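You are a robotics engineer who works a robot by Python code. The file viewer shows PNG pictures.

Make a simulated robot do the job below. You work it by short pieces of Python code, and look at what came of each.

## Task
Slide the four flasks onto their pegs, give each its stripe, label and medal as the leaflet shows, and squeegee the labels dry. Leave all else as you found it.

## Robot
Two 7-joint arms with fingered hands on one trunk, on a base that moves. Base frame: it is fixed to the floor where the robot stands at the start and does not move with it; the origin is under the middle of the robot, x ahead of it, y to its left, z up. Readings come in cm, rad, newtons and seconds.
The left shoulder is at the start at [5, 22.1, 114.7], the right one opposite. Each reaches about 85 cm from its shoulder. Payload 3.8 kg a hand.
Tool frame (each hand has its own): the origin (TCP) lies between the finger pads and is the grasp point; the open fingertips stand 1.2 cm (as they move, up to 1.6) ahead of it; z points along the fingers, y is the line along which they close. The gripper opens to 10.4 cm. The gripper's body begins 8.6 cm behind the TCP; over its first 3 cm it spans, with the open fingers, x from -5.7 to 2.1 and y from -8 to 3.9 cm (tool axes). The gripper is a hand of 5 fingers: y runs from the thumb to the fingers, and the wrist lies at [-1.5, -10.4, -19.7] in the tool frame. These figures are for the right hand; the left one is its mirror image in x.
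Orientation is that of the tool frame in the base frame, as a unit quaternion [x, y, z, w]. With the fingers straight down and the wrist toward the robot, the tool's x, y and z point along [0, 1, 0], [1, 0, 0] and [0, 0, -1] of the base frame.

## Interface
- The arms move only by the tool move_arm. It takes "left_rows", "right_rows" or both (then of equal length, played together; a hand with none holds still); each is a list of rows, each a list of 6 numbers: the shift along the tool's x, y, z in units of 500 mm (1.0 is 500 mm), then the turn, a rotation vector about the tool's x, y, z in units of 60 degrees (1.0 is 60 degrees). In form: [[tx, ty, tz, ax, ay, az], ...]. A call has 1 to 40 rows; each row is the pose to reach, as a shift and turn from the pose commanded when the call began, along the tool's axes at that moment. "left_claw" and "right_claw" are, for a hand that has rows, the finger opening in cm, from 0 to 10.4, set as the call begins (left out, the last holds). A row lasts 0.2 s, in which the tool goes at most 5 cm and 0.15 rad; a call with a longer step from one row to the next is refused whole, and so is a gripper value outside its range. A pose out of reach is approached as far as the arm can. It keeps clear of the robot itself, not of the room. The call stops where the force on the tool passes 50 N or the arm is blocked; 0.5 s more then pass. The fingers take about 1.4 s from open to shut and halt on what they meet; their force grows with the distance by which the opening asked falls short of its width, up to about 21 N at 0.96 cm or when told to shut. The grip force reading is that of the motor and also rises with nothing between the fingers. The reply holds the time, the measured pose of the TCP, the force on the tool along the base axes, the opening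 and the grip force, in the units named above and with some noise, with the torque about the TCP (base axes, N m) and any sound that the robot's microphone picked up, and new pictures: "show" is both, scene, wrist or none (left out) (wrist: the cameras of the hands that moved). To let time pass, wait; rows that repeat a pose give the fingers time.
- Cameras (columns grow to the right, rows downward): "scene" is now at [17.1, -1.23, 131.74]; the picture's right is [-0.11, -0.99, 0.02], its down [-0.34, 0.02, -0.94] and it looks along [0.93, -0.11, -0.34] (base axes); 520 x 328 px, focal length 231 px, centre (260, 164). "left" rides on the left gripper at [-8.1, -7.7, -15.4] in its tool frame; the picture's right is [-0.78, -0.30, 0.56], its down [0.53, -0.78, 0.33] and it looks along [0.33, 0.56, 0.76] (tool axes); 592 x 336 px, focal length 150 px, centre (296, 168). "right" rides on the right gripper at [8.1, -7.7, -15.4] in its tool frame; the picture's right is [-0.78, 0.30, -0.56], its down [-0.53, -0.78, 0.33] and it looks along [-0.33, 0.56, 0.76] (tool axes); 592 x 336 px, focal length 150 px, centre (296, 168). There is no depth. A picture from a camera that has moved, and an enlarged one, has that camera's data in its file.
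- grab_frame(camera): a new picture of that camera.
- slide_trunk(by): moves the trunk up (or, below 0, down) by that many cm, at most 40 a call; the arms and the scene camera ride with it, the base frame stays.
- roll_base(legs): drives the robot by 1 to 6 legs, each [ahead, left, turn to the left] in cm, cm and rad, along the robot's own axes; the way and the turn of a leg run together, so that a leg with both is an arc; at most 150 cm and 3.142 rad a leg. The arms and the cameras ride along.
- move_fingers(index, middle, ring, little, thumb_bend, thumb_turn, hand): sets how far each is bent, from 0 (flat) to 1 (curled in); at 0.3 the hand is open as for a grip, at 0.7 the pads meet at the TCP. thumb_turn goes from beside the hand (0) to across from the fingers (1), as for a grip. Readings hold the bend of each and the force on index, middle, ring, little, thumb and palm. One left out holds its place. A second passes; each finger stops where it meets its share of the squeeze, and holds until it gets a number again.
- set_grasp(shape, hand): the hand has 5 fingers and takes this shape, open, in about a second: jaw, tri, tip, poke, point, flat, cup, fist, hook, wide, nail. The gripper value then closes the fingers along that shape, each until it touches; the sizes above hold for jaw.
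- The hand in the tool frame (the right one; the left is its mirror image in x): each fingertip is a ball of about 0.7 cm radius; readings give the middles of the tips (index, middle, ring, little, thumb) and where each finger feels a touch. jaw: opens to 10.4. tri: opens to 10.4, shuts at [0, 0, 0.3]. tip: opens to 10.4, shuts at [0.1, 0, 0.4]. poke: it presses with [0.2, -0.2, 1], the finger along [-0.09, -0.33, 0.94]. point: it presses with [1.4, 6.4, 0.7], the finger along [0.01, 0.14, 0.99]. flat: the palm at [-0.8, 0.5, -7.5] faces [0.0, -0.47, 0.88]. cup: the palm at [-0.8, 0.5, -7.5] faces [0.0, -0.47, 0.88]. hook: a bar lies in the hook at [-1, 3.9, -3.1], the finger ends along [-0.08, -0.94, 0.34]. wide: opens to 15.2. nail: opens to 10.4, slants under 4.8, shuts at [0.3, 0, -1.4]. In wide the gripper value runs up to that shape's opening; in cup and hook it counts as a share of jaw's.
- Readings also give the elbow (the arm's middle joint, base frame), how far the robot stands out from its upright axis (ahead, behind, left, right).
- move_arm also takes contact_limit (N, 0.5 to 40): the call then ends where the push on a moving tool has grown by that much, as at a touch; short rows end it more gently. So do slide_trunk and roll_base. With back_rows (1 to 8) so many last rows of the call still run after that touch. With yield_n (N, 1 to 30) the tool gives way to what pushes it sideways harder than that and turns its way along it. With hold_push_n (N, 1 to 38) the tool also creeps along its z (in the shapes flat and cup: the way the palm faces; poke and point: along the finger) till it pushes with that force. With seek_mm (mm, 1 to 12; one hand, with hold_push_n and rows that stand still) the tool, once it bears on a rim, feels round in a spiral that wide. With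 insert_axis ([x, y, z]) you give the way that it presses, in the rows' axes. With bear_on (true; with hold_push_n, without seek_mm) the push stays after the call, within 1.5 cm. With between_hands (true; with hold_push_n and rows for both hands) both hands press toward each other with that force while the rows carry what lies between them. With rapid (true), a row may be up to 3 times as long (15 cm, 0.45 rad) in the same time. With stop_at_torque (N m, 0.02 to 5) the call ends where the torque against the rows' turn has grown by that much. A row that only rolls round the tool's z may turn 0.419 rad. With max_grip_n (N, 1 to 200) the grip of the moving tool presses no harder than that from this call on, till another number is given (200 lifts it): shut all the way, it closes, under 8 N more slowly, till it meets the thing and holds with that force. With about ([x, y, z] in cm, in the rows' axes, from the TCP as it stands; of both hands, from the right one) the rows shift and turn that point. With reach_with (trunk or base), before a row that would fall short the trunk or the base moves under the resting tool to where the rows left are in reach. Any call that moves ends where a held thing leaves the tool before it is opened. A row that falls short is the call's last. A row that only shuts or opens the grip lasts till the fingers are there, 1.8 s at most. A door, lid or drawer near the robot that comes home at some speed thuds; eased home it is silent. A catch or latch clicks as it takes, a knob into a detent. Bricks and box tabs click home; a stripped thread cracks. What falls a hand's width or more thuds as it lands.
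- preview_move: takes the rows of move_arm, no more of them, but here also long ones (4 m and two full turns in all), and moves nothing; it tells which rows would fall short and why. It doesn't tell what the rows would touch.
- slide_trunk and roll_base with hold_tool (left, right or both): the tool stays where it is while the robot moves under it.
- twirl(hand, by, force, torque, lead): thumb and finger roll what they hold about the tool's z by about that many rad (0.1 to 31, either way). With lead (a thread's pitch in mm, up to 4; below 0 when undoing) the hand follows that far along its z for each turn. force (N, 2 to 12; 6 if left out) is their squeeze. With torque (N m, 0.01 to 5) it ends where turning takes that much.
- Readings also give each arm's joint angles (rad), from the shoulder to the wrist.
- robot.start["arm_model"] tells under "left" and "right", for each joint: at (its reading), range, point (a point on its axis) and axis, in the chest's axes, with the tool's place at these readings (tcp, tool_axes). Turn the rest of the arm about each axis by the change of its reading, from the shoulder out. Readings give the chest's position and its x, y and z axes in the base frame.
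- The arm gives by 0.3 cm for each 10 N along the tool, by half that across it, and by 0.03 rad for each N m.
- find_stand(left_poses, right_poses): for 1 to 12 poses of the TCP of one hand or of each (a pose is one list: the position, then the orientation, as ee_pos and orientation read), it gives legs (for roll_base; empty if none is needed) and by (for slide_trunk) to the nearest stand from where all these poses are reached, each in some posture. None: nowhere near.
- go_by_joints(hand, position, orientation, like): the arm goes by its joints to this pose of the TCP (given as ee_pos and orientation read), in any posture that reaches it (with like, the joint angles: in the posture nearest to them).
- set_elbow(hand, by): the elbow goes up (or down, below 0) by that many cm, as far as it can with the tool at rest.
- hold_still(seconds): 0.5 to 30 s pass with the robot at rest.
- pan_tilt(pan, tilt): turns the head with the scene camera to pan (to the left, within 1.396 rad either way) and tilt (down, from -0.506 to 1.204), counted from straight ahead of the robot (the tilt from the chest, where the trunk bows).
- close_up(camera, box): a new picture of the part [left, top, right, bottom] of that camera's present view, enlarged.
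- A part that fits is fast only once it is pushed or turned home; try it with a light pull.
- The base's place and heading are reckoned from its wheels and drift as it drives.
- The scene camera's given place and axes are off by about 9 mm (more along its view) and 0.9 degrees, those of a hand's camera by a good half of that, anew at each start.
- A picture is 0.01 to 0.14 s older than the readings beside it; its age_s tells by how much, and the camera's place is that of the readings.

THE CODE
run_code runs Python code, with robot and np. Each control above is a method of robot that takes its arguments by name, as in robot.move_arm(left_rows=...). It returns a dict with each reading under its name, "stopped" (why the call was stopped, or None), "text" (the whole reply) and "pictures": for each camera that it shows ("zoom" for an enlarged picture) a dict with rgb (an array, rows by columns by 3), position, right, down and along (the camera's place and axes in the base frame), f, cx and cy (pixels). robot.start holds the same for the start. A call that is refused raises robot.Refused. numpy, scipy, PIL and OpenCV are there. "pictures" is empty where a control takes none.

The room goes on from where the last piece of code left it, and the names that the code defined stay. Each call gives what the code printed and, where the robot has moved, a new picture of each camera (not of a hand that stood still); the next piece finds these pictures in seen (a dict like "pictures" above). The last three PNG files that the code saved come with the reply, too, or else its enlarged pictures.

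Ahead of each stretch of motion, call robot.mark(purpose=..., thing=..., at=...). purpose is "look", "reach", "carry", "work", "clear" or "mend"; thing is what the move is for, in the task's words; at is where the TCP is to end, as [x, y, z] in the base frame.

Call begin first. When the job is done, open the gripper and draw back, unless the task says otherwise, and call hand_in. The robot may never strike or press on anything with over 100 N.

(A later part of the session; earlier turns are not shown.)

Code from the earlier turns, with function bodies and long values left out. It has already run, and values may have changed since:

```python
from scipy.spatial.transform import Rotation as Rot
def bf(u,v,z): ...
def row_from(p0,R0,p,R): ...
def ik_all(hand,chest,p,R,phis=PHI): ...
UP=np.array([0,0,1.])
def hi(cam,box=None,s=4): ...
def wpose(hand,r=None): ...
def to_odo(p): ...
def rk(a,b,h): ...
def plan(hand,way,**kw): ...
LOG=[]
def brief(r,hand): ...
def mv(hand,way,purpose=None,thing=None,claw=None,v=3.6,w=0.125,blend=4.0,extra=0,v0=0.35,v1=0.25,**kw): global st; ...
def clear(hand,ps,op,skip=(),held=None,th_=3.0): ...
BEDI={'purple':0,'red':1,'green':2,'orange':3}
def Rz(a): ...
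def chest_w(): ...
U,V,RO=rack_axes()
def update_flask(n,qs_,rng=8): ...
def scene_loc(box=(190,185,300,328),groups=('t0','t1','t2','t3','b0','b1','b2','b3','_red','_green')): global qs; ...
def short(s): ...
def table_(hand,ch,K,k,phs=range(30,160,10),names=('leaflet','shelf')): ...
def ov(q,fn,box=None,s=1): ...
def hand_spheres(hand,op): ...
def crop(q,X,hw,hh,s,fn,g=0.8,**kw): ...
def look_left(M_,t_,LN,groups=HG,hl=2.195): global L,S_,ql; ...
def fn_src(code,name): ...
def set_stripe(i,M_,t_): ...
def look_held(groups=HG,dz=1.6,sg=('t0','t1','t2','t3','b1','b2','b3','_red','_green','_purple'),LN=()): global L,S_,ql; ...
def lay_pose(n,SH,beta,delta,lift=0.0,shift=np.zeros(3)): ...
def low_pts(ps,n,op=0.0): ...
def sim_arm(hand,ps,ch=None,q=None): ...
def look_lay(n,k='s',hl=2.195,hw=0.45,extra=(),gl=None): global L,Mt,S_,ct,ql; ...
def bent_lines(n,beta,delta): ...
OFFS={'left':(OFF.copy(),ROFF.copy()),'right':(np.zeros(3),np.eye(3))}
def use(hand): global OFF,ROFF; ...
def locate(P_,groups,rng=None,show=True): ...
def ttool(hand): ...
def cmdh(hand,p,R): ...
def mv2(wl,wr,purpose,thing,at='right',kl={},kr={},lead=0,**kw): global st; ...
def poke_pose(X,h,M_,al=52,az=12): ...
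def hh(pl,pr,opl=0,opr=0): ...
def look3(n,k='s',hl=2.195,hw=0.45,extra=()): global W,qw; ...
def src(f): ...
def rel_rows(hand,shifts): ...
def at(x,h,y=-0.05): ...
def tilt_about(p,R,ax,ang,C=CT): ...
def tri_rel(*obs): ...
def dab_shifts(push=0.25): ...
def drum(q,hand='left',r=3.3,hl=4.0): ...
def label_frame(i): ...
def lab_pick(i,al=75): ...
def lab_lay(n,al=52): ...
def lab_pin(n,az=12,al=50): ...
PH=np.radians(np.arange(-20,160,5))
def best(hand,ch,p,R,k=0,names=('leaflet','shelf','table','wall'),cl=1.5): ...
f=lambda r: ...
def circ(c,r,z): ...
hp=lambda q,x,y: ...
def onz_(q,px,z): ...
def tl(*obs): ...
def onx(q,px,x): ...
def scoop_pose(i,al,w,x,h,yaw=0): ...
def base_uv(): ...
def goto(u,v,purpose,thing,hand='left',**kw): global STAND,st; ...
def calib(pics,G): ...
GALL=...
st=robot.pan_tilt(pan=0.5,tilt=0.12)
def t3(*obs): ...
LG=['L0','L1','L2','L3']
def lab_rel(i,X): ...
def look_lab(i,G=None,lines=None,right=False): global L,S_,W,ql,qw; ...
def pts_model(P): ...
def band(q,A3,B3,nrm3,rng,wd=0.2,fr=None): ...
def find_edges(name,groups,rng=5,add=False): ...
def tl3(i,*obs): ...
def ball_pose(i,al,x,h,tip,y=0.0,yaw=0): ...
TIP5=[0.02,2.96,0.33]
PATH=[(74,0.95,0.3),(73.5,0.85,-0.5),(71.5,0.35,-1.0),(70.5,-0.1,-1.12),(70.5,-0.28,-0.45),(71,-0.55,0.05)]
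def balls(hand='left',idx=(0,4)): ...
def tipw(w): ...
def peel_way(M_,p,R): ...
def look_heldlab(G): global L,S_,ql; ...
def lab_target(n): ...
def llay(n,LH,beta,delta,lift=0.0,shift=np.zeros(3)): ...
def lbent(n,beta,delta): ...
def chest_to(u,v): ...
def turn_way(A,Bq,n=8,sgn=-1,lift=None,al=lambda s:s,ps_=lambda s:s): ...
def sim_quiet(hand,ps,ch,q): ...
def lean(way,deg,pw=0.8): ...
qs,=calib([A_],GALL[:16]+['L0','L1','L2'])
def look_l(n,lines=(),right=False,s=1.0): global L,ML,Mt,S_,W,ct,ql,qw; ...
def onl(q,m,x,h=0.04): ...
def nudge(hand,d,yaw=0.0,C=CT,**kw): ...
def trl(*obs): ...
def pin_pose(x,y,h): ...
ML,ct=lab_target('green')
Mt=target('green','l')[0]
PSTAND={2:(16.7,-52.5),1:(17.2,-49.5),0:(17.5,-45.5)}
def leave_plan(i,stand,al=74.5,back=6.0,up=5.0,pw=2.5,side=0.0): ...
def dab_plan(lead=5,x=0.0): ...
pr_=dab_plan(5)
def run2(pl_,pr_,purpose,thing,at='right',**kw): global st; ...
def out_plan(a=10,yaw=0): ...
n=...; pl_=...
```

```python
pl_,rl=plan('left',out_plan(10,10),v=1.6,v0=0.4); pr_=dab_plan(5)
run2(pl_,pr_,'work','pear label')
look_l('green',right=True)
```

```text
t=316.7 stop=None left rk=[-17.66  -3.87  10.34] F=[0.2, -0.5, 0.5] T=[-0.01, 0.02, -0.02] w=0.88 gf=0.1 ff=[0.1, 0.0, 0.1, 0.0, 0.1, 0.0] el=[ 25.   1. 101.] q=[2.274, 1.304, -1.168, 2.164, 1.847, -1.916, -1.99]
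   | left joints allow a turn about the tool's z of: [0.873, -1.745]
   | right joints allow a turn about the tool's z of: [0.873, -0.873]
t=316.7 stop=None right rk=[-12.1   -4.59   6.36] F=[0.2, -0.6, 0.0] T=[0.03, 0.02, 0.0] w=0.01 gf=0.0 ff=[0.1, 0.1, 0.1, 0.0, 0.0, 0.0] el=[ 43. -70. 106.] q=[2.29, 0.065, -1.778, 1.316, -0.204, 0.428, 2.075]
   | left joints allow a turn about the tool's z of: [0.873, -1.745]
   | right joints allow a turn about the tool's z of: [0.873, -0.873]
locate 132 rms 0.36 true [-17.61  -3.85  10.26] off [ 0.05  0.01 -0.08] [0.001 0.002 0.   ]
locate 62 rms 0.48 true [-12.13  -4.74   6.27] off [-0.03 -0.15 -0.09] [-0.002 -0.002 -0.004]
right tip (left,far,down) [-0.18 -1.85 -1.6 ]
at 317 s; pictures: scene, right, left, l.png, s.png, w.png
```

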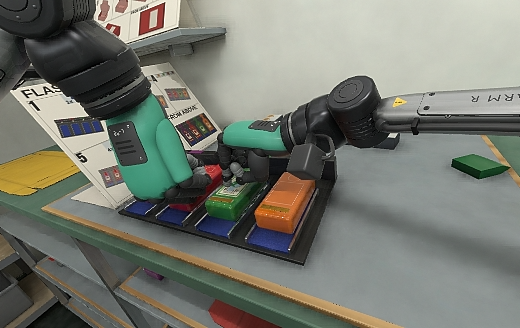

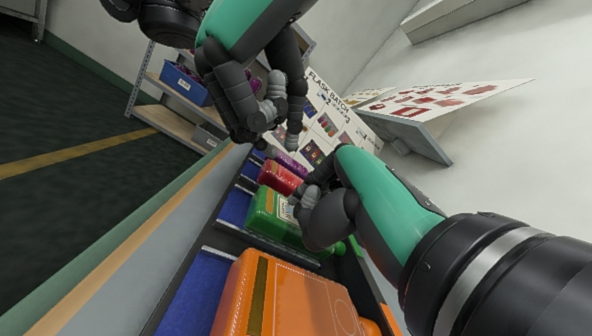

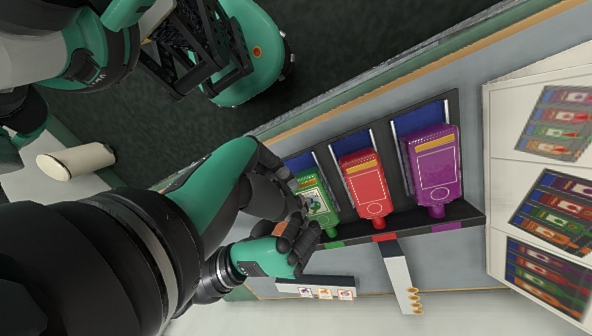

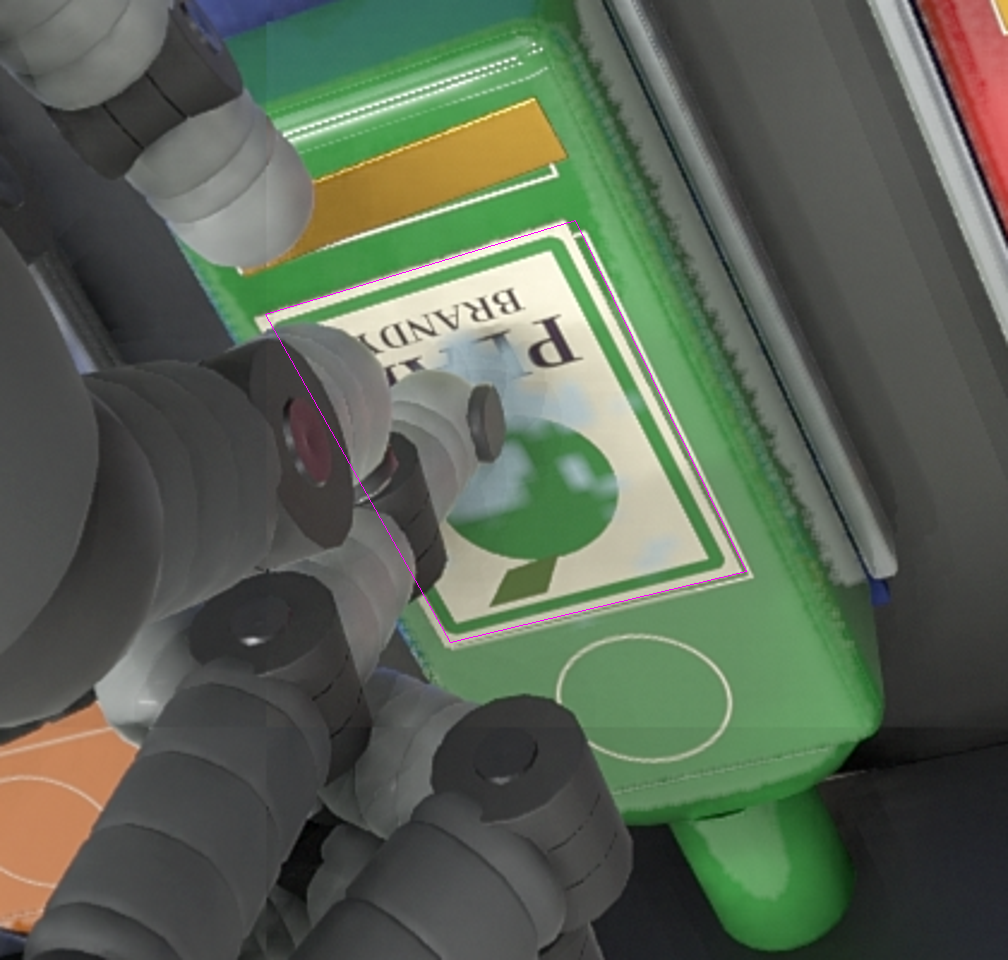

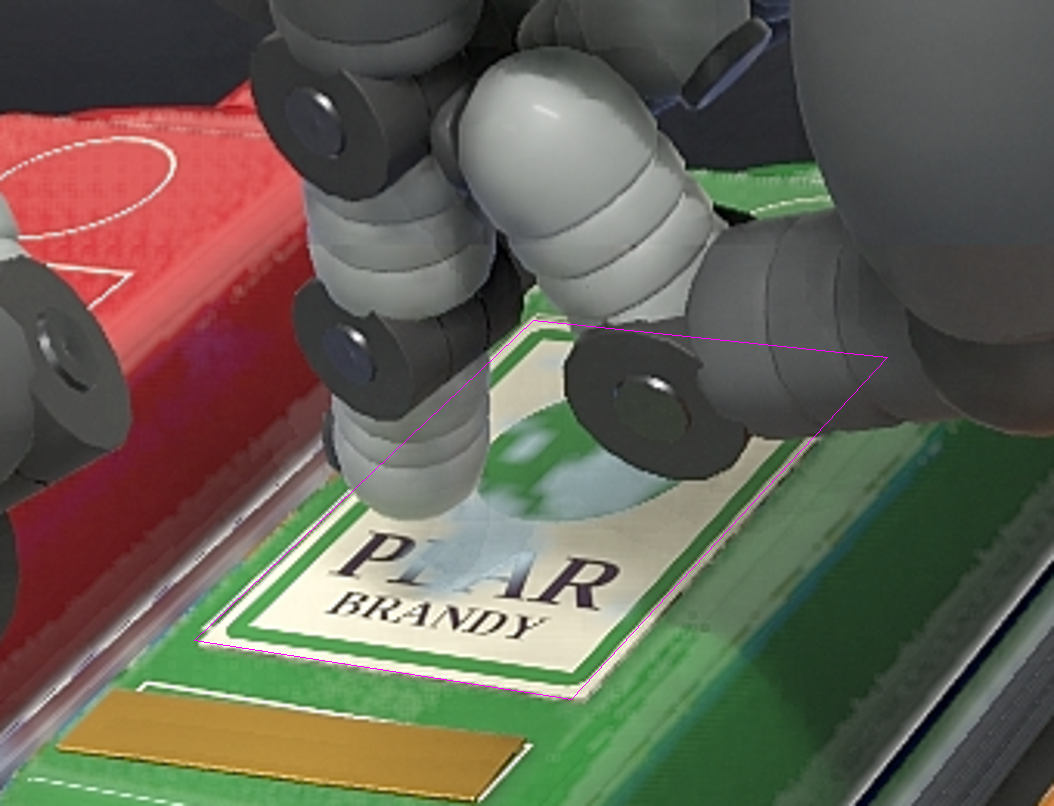

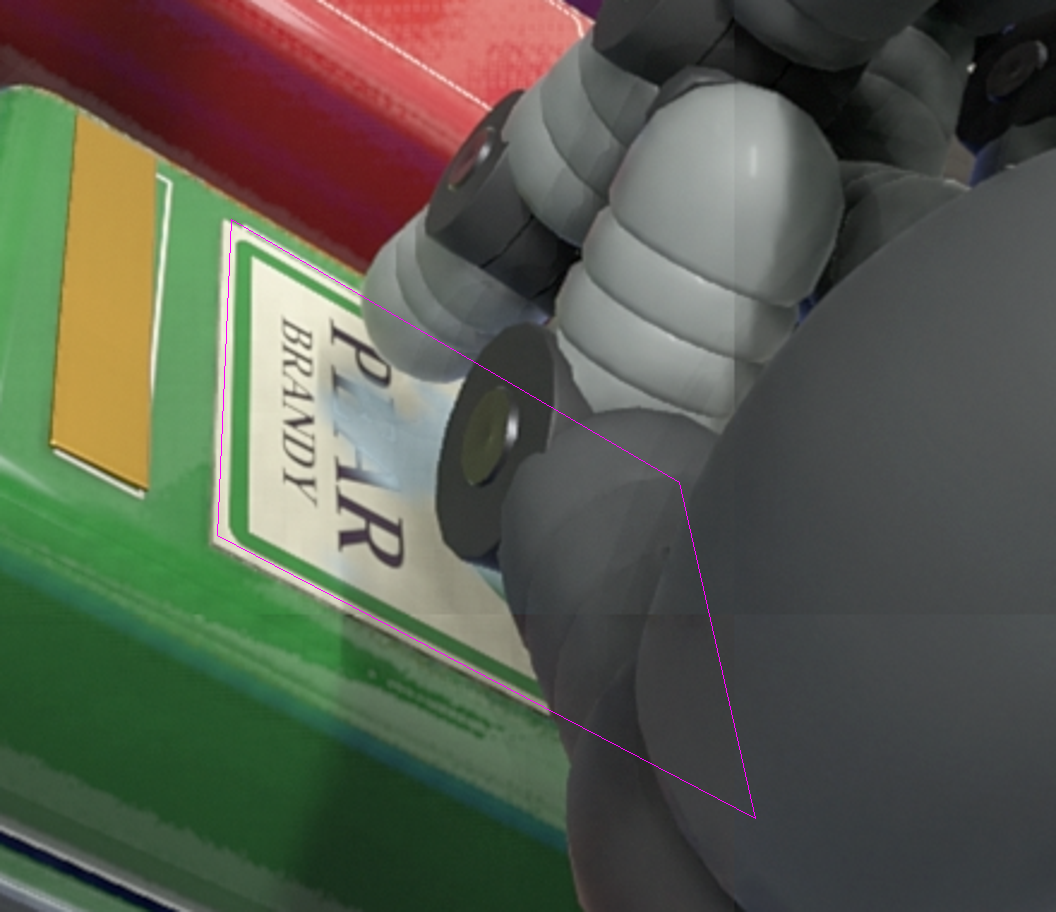

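```python
def next_plan(i,stand,al=74.5,back=5.0,up=4.5,pw=1.3,deg=12):
    A=wpose('left'); u0,v0=base_uv(); Hn=ball_pose(i,al,0.9,up,TIP5); Hn=(Hn[0]-U*(stand[0]-u0+back)-V*(stand[1]-v0),Hn[1])
    tw=turn_way(A,Hn,sgn=1,lift=lambda s:1.5*np.sin(np.pi*s),al=lambda s:(s-0.2)/0.8,ps_=lambda s:s**pw)
    return lean(tw,deg,1.0)
def park_plan(park):
    p,R=wpose('right'); return [(p+UP*2.5-V*4,R,3),(park,R)]
for deg in (8,12,16):
    pl_,rl=plan('left',next_plan(2,PSTAND[2],deg=deg),v=3.2,w=0.14,v0=0.25)
    pr_,rr=plan('right',park_plan(bf(58,-48,98.5)),v=3.6,v0=0.4); n=max(len(pl_),len(pr_))
    print(len(pl_),len(pr_),[hh(pl_[min(i,len(pl_)-1)],pr_[min(i,len(pr_)-1)],5)[0] for i in range(n)])
    Q=sim_arm('left',pl_); clear('left',pl_,5)
Q=sim_arm('right',pr_); clear('right',pr_,0)
# after the roll
u0,v0=base_uv(); d=U*(PSTAND[2][0]-u0)+V*(PSTAND[2][1]-v0)
clear('left',[(pl_[-1][0]+d*s,pl_[-1][1]) for s in np.linspace(0,1,6)],5); clear('right',[(pr_[-1][0]+d*s,pr_[-1][1]) for s in np.linspace(0,1,6)],0)
```

```text
22 10 [2.43, 3.98, 3.83, 4.51, 5.28, 6.17, 7.35, 8.67, 10.0, 11.17, 10.88, 10.71, 10.82, 11.11, 11.64, 12.46, 12.3, 11.32, 10.31, 9.73, 9.53, 9.5]
end q [ 2.25  0.41 -1.39  0.91  1.5  -1.61  0.3 ] min margins [0.66 0.81 1.17 0.35 1.04 0.02 1.08] err 0.0
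arm clearance {}
clearance {'green': (2.9, 3, [-0.6, 3.2, 0.4]), 'rackwall': (2.5, 16, [-0.6, 3.2, 0.4])}
22 10 [2.44, 3.97, 3.85, 4.54, 5.37, 6.26, 7.54, 8.78, 10.05, 11.15, 10.88, 10.63, 10.73, 11.02, 11.49, 12.28, 12.11, 11.21, 10.18, 9.62, 9.48, 9.5]
end q [ 2.24  0.41 -1.37  0.91  1.48 -1.62  0.3 ] min margins [0.66 0.81 1.19 0.35 1.04 0.05 1.08] err 0.0
arm clearance {}
clearance {'green': (2.8, 3, [-0.6, 3.2, 0.4]), 'rackwall': (2.5, 16, [-0.6, 3.2, 0.4])}
22 10 [2.45, 3.96, 3.87, 4.57, 5.47, 6.36, 7.74, 8.92, 10.1, 11.14, 10.89, 10.57, 10.66, 10.94, 11.35, 12.11, 11.9, 11.06, 10.06, 9.52, 9.43, 9.5]
end q [ 2.23  0.4  -1.35  0.91  1.46 -1.63  0.3 ] min margins [0.66 0.81 1.21 0.34 1.04 0.08 1.08] err 0.0
arm clearance {}
clearance {'green': (2.8, 3, [-0.6, 3.2, 0.4]), 'rackwall': (2.6, 16, [-0.6, 3.2, 0.4])}
end q [ 2.37  0.81 -1.78  1.67 -0.21  0.82  1.98] min margins [0.6  0.51 0.78 0.84 2.66 1.19 0.91] err 0.0
arm clearance {}
clearance {'green': (1.6, 0, [0.1, -0.7, 0.3])}
clearance {}
clearance {}
at 317 s; pictures: none, as the robot has not moved
```

```python
pl_,rl=plan('left',next_plan(2,PSTAND[2],deg=16),v=3.2,w=0.14,v0=0.25)
pr_,rr=plan('right',park_plan(bf(58,-48,98.5)),v=3.6,v0=0.4)
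run2(pl_,pr_,'reach','plum label',at='left',left_claw=5.0,max_grip_n=200)
print(st['stands out'],st['trunk travel left (down, up)'])
```

```text
t=321.7 stop=None left rk=[  5.45 -17.49   8.93] F=[-0.5, 0.1, -0.1] T=[-0.02, -0.04, 0.01] w=4.93 gf=0.0 ff=[0.1, 0.0, 0.1, 0.0, 0.0, 0.0] el=[ 42. -18. 106.] q=[2.272, 0.405, -1.431, 0.895, 1.525, -1.606, 0.297]
   | left joints allow a turn about the tool's z of: [0.698, -1.047]
   | right joints allow a turn about the tool's z of: [0.698, -5.585]
t=321.7 stop=None right rk=[-10.   -32.55  10.5 ] F=[-0.2, 0.9, -0.7] T=[0.0, 0.03, -0.03] w=0.01 gf=0.0 ff=[0.1, 0.0, 0.0, 0.1, 0.0, 0.0] el=[ 36. -90. 105.] q=[2.367, 0.819, -1.773, 1.667, -0.215, 0.827, 1.981]
   | left joints allow a turn about the tool's z of: [0.698, -1.047]
   | right joints allow a turn about the tool's z of: [0.698, -5.585]
[76.7, 36.6, 37.8, 48.7] [-7.4, 38.2]
at 322 s; pictures: scene, right, left
```

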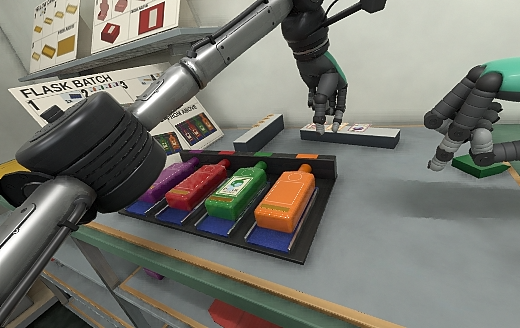

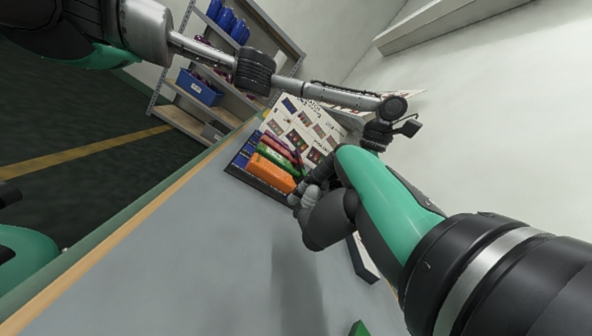

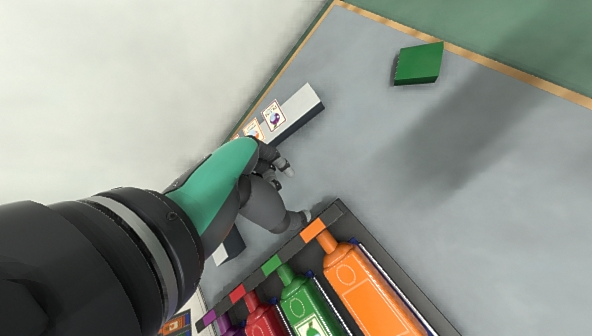

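```python
scene_loc((110,100,400,290),GALL)
for n in BEDI: update_flask(n,[qs],6)
crop(qs,rk(-8,0,4),620,330,1.0,'s.png')
goto(*PSTAND[2],'reach','plum label')
K=calib([hi('scene',[100,100,480,328],4),dict(hi('left',[200,0,520,336],4))],GALL+['L0','L1','L2'] if 'L0' not in GALL else [g for g in GALL if g!='L3'])
print(GALL,LG)
```

```text
purple 22 rms 0.43 [-9.949 14.262 -0.007] -> [-9.974 14.221  0.003]
red 33 rms 0.2 [-9.961  4.886 -0.002] -> [-9.954  4.874 -0.003]
green 34 rms 0.66 [-10.084  -4.634  -0.002] -> [-9.994 -4.63  -0.002]
orange 34 rms 0.33 [ -9.974 -14.09   -0.003] -> [ -9.979 -14.09   -0.004]
None 323.9 [32.52, -43.37, 0.338] [12.43 -3.77  0.  ]
K5_0_e (191, 0.59)
K5_1_e (39, 0.25)
{'st5.x': -0.156, 'st5.y': -0.039, 'st5.a': 0.01, 'st5.z': 0.018, 'st5.rx': -0.001, 'st5.ry': -0.0} base [ 15.86 -52.37]
['t0', 't1', 't2', 't3', 'b0', 'b1', 'b2', 'b3', '_purple', '_red', '_green', '_orange', 'M0', 'M1', 'M2', 'M3', 'L0', 'L1', 'L2', 'L3'] ['L0', 'L1', 'L2', 'L3']
at 324 s; pictures: scene, right, left, s.png
```

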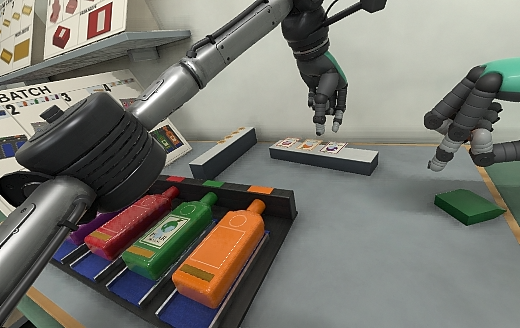

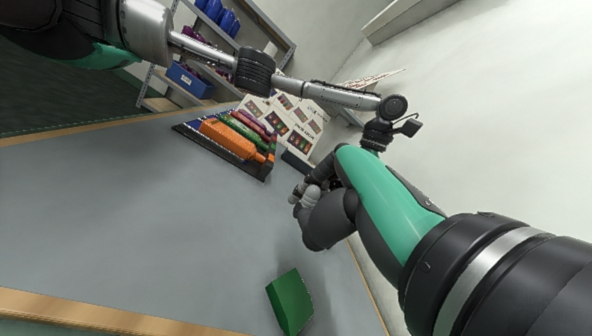

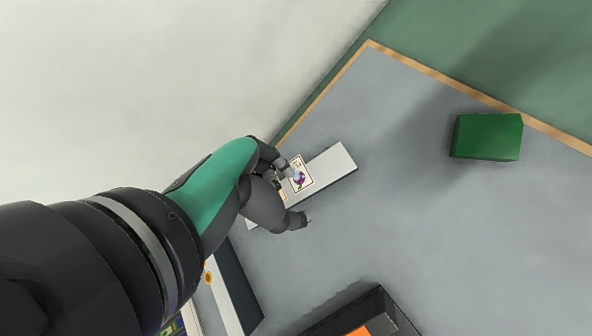

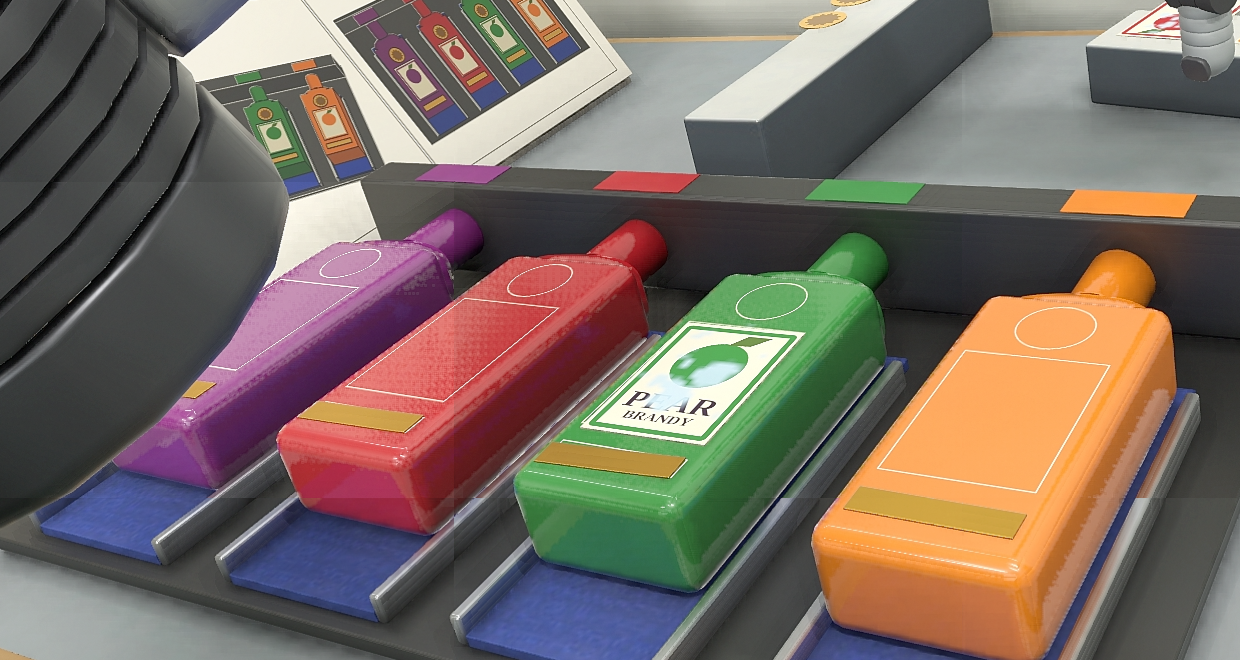

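```python
GALL=[g for g in GALL if g!='L3']; LG=['L0','L1','L2']
look_lab(2)
ch=chest_w()
for al in (70,72,74,76,78):
    for nm,ps_ in (('hover',ball_pose(2,al,0.95,0.3,TIP5)),('deep',ball_pose(2,al,0.35,-1,TIP5)),('pinch',ball_pose(2,al,-0.38,0.45,tipw(1.3)))):
        m,ph,q=best('left',ch,*ps_,k=0); m1,ph1,q1=best('left',ch,*ps_,k=1)
        print(al,nm,round(float(m),2),round(float(m1),2),None if q is None else q.round(2),end=' | ')
    print()
```

```text
locate 24 rms 0.15 true [ 18.16 -21.27   8.69] off [ 0.23 -0.02 -0.07] [ 0.    -0.003 -0.001]
index [0.04, 3.22, 0.38] (beyond edge, right, up) [-3.38  0.89  4.44]
thumb [0.03, -3.31, 0.25] (beyond edge, right, up) [-9.64  0.92  6.31]
70 hover -1.0 -1.0 None | 70 deep -1.0 -1.0 None | 70 pinch -1.0 -1.0 None | 
72 hover -1.0 -1.0 None | 72 deep 0.48 0.06 [ 2.35  0.17 -2.05  0.51  2.08 -1.4   0.08] | 72 pinch -1.0 -1.0 None | 
74 hover 0.46 0.06 [ 2.27  0.19 -1.69  0.49  1.74 -1.46  0.09] | 74 deep 0.62 0.06 [ 2.33  0.26 -1.88  0.65  1.9  -1.38  0.15] | 74 pinch 0.39 0.06 [ 2.1   0.11 -0.9   0.42  0.97 -1.61  0.03] | 
76 hover 0.6 0.05 [ 2.31  0.27 -1.79  0.64  1.81 -1.39  0.16] | 76 deep 0.65 0.08 [ 2.31  0.33 -1.8   0.76  1.8  -1.36  0.21] | 76 pinch 0.55 0.05 [ 2.27  0.24 -1.7   0.59  1.73 -1.41  0.14] | 
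78 hover 0.64 0.07 [ 2.33  0.32 -1.79  0.75  1.8  -1.34  0.21] | 78 deep 0.66 0.12 [ 2.28  0.38 -1.71  0.85  1.7  -1.34  0.26] | 78 pinch 0.65 0.06 [ 2.32  0.3  -1.79  0.7   1.8  -1.34  0.19] |
at 324 s; pictures: l.png, s.png
```

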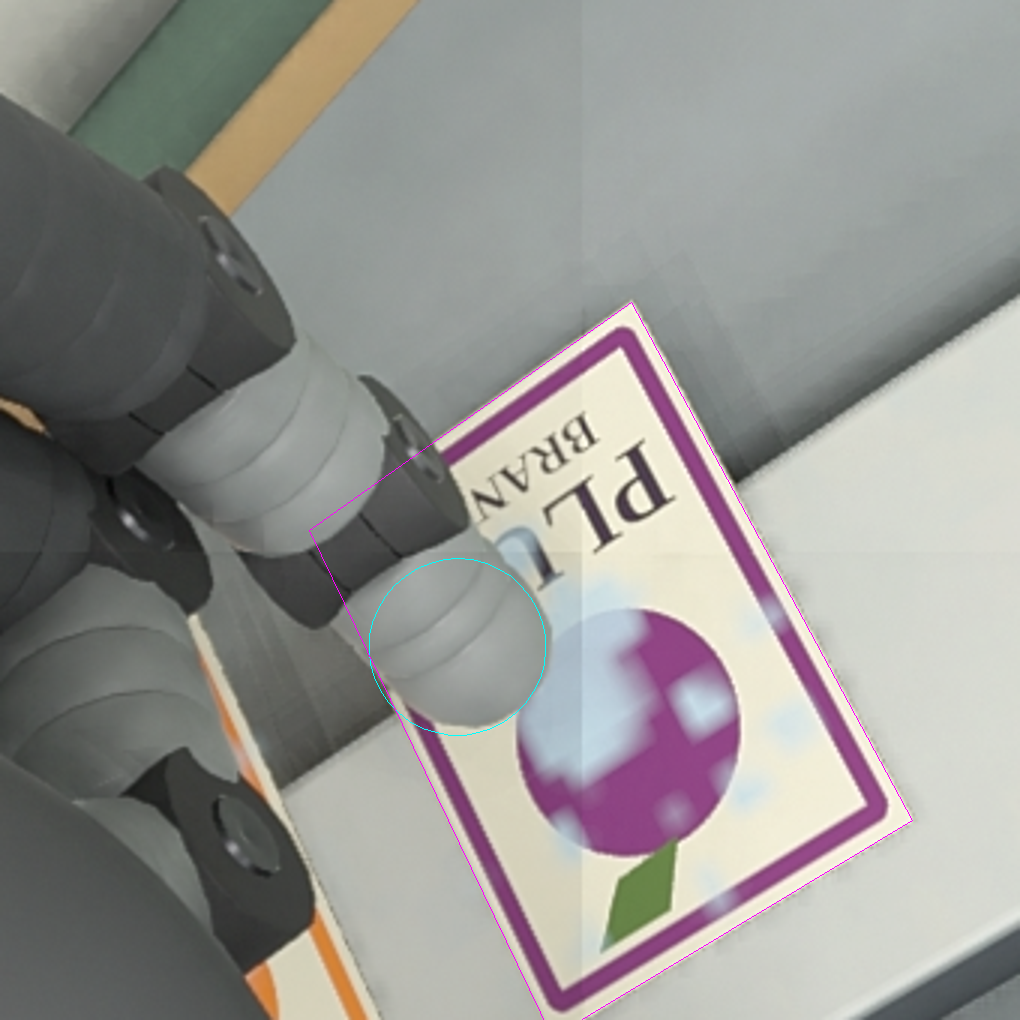

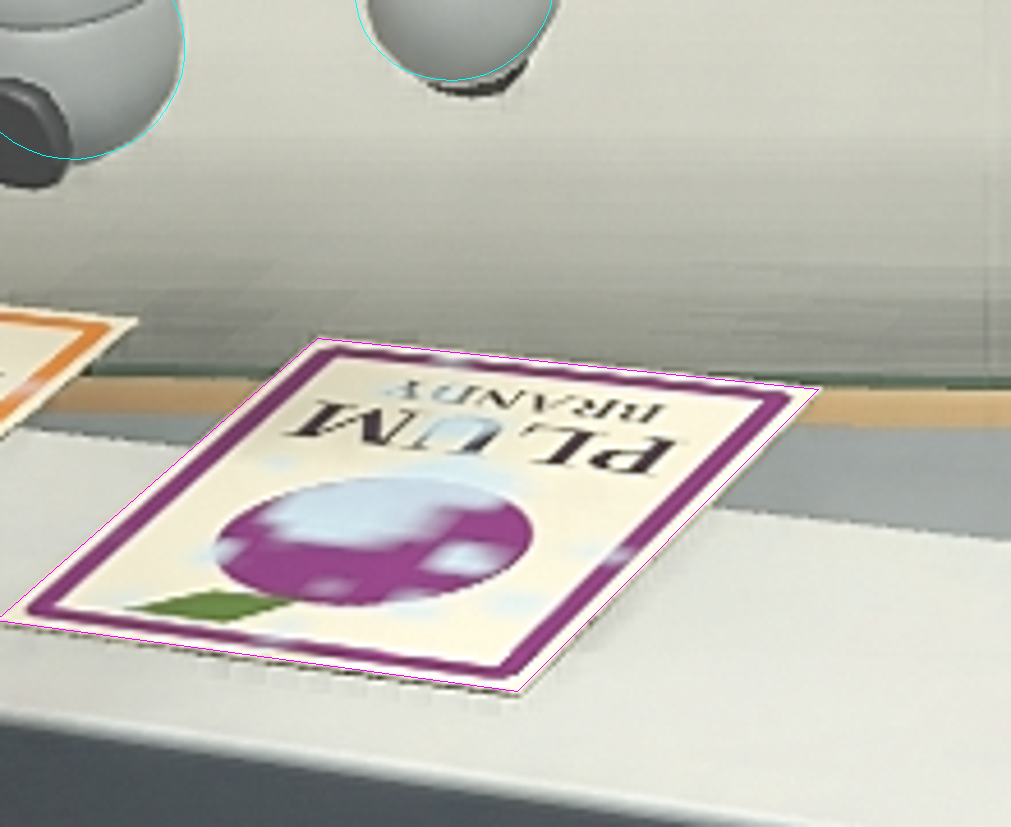

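```python
def min_al(i,x,h,tip,ch,qmin=0.45):
    for al in np.arange(68,88,0.25):
        s=ik_all('left',ch,*ball_pose(i,al,x,h,tip),PH[:3])
        if s is not None and s[0][0,0,3]>qmin: return al
print(TIP5,PATH)
for al,x,h in PATH:
    a=min_al(2,x,h,TIP5,ch); p,R=ball_pose(2,max(a,al),x,h,TIP5); p=p+OFFS['left'][0]
    print((al,x,h),a,'thumb',lab_rel(2,p+R@np.array(st['left_fingertips'][4])))
for w,al,x,h in ((4.2,72.5,-.3,.1),(2.7,74.5,-.3,.2),(1.3,76,-.38,.45),(0,76,-.13,.45)):
    print((w,al,x,h),min_al(2,x,h,tipw(w),ch))
print(LOG[-1]['left_fingertips'],st['left_grip_width'])
```

```text
[0.02, 2.96, 0.33] [(74, 0.95, 0.3), (73.5, 0.85, -0.5), (71.5, 0.35, -1.0), (70.5, -0.1, -1.12), (70.5, -0.28, -0.45), (71, -0.55, 0.05)]
(74, 0.95, 0.3) 73.75 thumb [-5.05 -0.01  2.11]
(73.5, 0.85, -0.5) 73.0 thumb [-5.14 -0.01  1.37]
(71.5, 0.35, -1.0) 71.5 thumb [-5.57 -0.01  1.07]
(70.5, -0.1, -1.12) 70.25 thumb [-5.98 -0.01  1.06]
(70.5, -0.28, -0.45) 70.25 thumb [-6.16 -0.01  1.73]
(71, -0.55, 0.05) 70.0 thumb [-6.45 -0.01  2.18]
(4.2, 72.5, -0.3, 0.1) 71.5
(2.7, 74.5, -0.3, 0.2) 73.0
(1.3, 76, -0.38, 0.45) 74.5
(0, 76, -0.13, 0.45) 76.25
[[0.04, 3.22, 0.38], [0.79, -0.33, -4.7], [2.41, -0.74, -5.63], [3.55, -0.82, -6.28], [0.03, -3.31, 0.25]] 4.93
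at 324 s; pictures: none, as the robot has not moved
```

```python
p,R=wpose('left'); H1=ball_pose(2,75.5,1.0,2.2,TIP5); H2=ball_pose(2,75,0.97,0.3,TIP5)
way=[(*H1,1.8),H2]
ps,_=plan('left',way,v=2.0); sim_arm('left',ps); clear('left',ps,5)
mv('left',way,'reach','plum label',v=2.0,v1=0.2)
look_lab(2)
```

```text
end q [ 2.21  0.23 -1.45  0.57  1.5  -1.5   0.13] min margins [0.7  0.61 1.11 0.49 1.34 0.42 2.73] err 0.0
arm clearance {'orange': (5.1, 5, 2), 'green': (5.6, 5, 2)}
clearance {'labels': (0.2, 5, [1.1, 3.2, 0.4]), 'table': (2.4, 5, [1.1, 3.2, 0.4])}
t=325.8 stop=None left rk=[ 22.57 -21.18   4.59] F=[0.0, -1.4, -0.8] T=[-0.04, -0.04, 0.0] w=4.93 gf=0.1 ff=[0.0, 0.1, 0.1, 0.0, 0.0, 0.0] el=[ 56. -26. 104.] q=[2.201, 0.232, -1.428, 0.564, 1.48, -1.503, 0.129]
   | left joints allow a turn about the tool's z of: [0.175, -0.698]
   rows 6 err [-0.03  0.16  0.11] [ 0.    -0.005  0.003]
locate 34 rms 0.2 true [ 22.77 -21.29   4.54] off [ 0.2  -0.12 -0.05] [ 0.002 -0.    -0.001]
index [0.04, 3.22, 0.38] (beyond edge, right, up) [ 1.14 -0.08  0.32]
thumb [0.03, -3.31, 0.25] (beyond edge, right, up) [-5.14 -0.05  2.12]
at 326 s; pictures: scene, left, l.png, s.png
```

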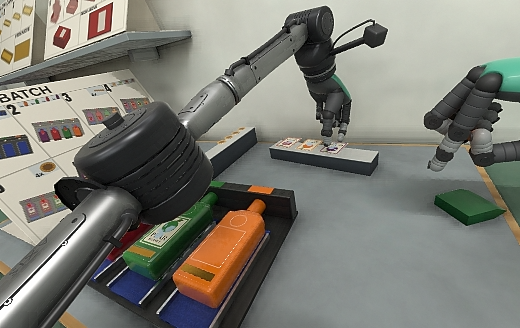

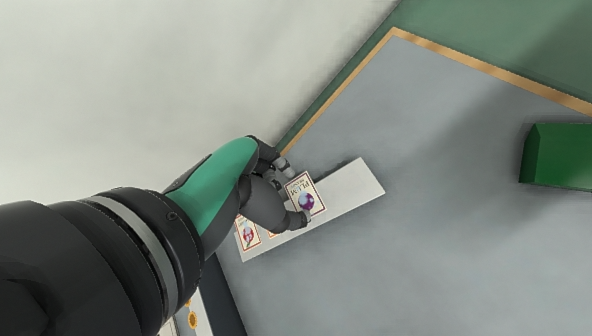

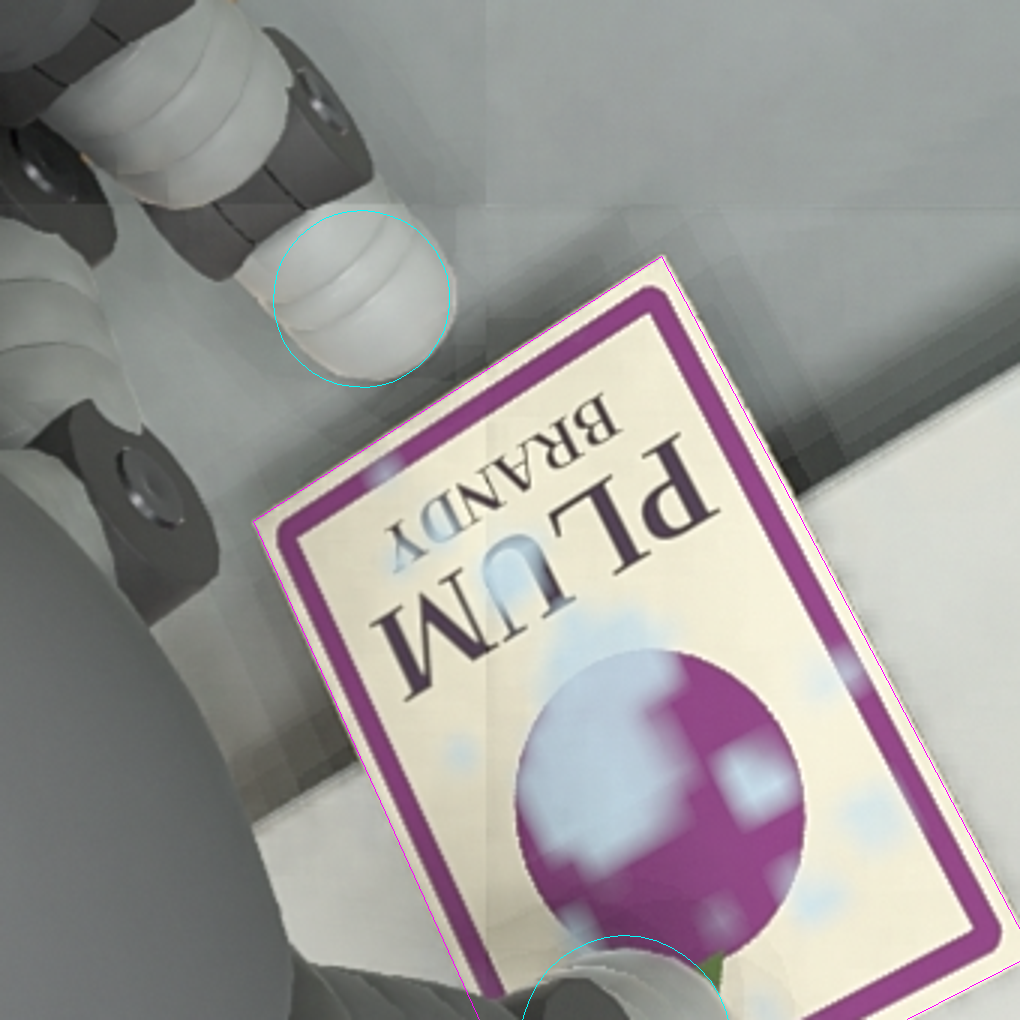

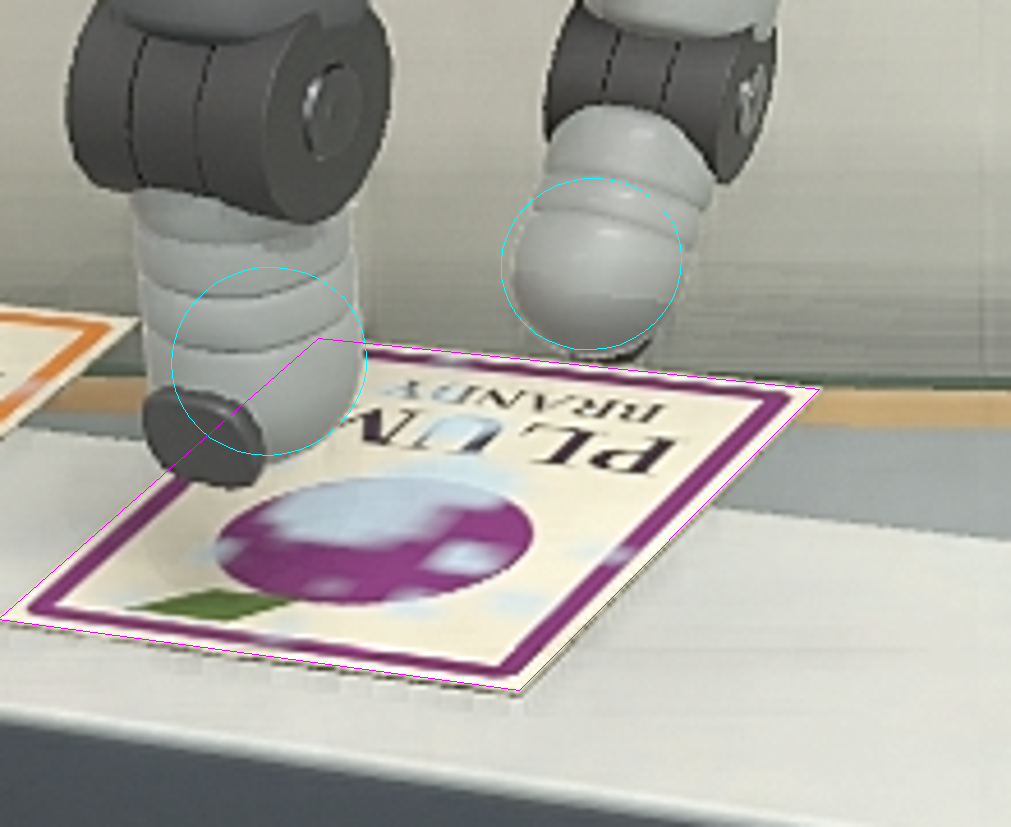

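```python
PATH2=[(74.25,.85,-.5),(72.25,.35,-1.0),(71.25,-.15,-1.1),(71,-.34,-.45),(71.5,-.62,.1)]
def scoop(i,path,thing,y=0.0):
    way=[(*ball_pose(i,al,x,h,TIP5,y=y),0.25) for al,x,h in path]
    ps,_=plan('left',way,v=0.55,w=0.04,v0=0.6,v1=0.5); sim_arm('left',ps)
    mv('left',way,'work',thing,v=0.55,w=0.04,v0=0.6,v1=0.5)
    look_lab(i)
scoop(2,PATH2,'plum label')
```

```text
end q [ 2.2   0.24 -1.43  0.56  1.49 -1.57  0.12] min margins [0.76 0.61 1.13 0.47 1.37 0.44 2.88] err 0.0
arm clearance {'green': (5.2, 1, 2), 'orange': (4.6, 3, 2)}
t=327.6 stop=None left rk=[ 21.06 -21.1    4.41] F=[-0.8, 0.0, 0.0] T=[0.01, -0.01, -0.03] w=4.93 gf=0.0 ff=[0.1, 0.0, 0.1, 0.0, 0.0, 0.1] el=[ 56. -26. 104.] q=[2.201, 0.232, -1.417, 0.562, 1.485, -1.571, 0.122]
   | left joints allow a turn about the tool's z of: [0.175, -0.698]
   rows 7 err [-0.09 -0.19 -0.01] [-0.001  0.002 -0.003]
locate 27 rms 0.4 true [ 21.29 -21.12   4.41] off [ 0.23 -0.02  0.  ] [ 0.001 -0.003 -0.001]
index [0.04, 3.22, 0.38] (beyond edge, right, up) [-0.43  0.1   0.  ]
thumb [0.03, -3.31, 0.25] (beyond edge, right, up) [-6.58  0.08  2.2 ]
at 328 s; pictures: scene, left, l.png, s.png
```

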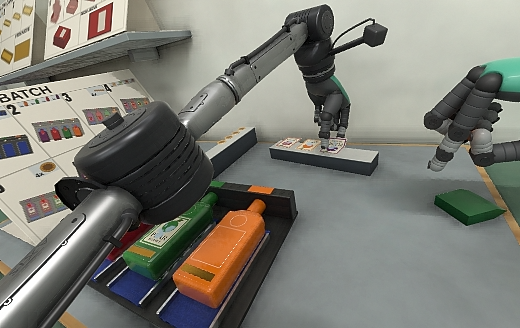

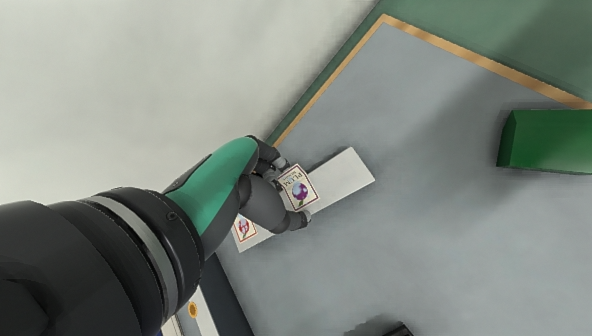

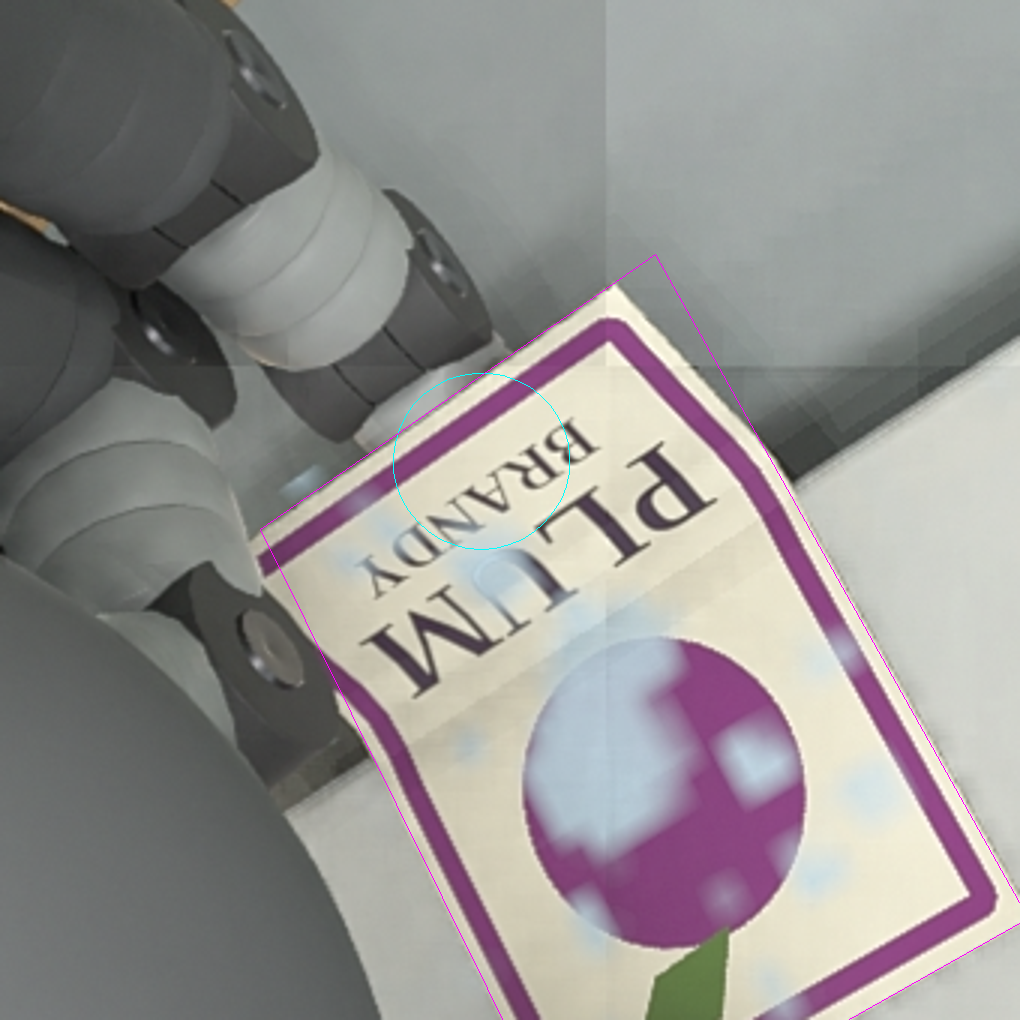

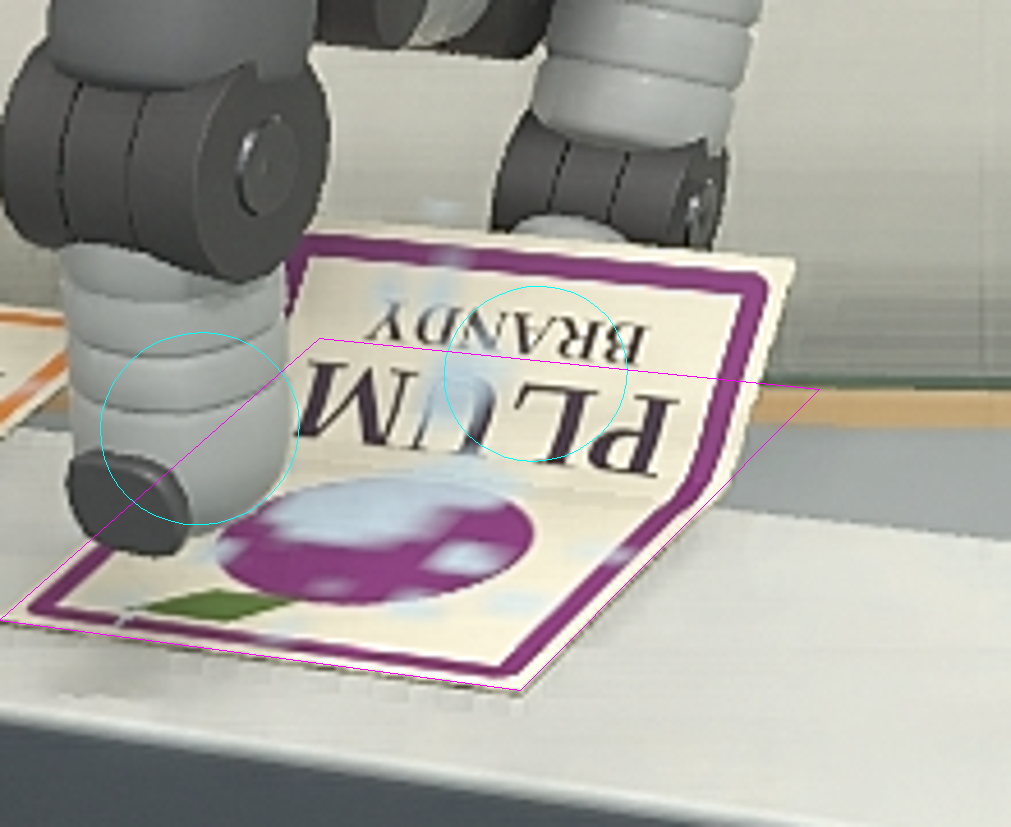

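```python
def close_steps(i,steps,thing,y=0.0):
    for w_,al,x,h in steps:
        mv('left',[ball_pose(i,al,x,h,tipw(w_),y=y)],'work',thing,claw=w_,v=0.9,w=0.05,v0=0.9,v1=0.6,max_grip_n=200)
close_steps(2,[(4.2,73.25,-.3,.1),(2.7,75,-.3,.2),(1.3,76.75,-.38,.45)],'plum label')
look_lab(2)
```

```text
t=328.4 stop=None left rk=[ 21.67 -21.1    4.25] F=[0.8, 0.4, -1.4] T=[0.01, 0.0, 0.01] w=3.98 gf=0.1 ff=[0.2, 0.1, 0.1, 0.1, 0.1, 0.0] el=[ 56. -26. 104.] q=[2.196, 0.243, -1.417, 0.581, 1.473, -1.543, 0.138]
   | left joints allow a turn about the tool's z of: [0.175, -0.698]
   rows 2 err [-0.07  0.04  0.06] [-0.001  0.003  0.009]
t=329.3 stop=None left rk=[ 22.48 -21.22   3.91] F=[-0.4, 0.3, -0.8] T=[-0.04, 0.0, -0.03] w=3.13 gf=3.9 ff=[0.1, 0.0, 0.1, 0.0, 0.0, 0.1] el=[ 57. -26. 104.] q=[2.185, 0.257, -1.412, 0.607, 1.463, -1.501, 0.141]
   | left joints allow a turn about the tool's z of: [0.175, -0.698]
   rows 2 err [ 0.07  0.07 -0.11] [ 0.003 -0.004 -0.003]
t=330.1 stop=None left rk=[ 22.98 -21.34   4.03] F=[-0.2, 0.1, -0.5] T=[0.01, 0.04, 0.01] w=1.47 gf=0.1 ff=[0.2, 0.1, 0.0, 0.0, 0.0, 0.1] el=[ 56. -25. 104.] q=[2.183, 0.253, -1.407, 0.604, 1.457, -1.478, 0.141]
   | left joints allow a turn about the tool's z of: [0.175, -0.698]
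   rows 1 err [ 0.01  0.07 -0.03] [-0.001  0.004 -0.003]
locate 39 rms 0.22 true [ 23.13 -21.4    4.09] off [ 0.15 -0.06  0.07] [ 0.002 -0.003 -0.001]
index [-0.23, 0.72, 0.19] (beyond edge, right, up) [-0.85  0.23  0.72]
thumb [-0.13, -1.03, 0.09] (beyond edge, right, up) [-2.52  0.13  1.22]
at 330 s; pictures: scene, left, l.png, s.png
```

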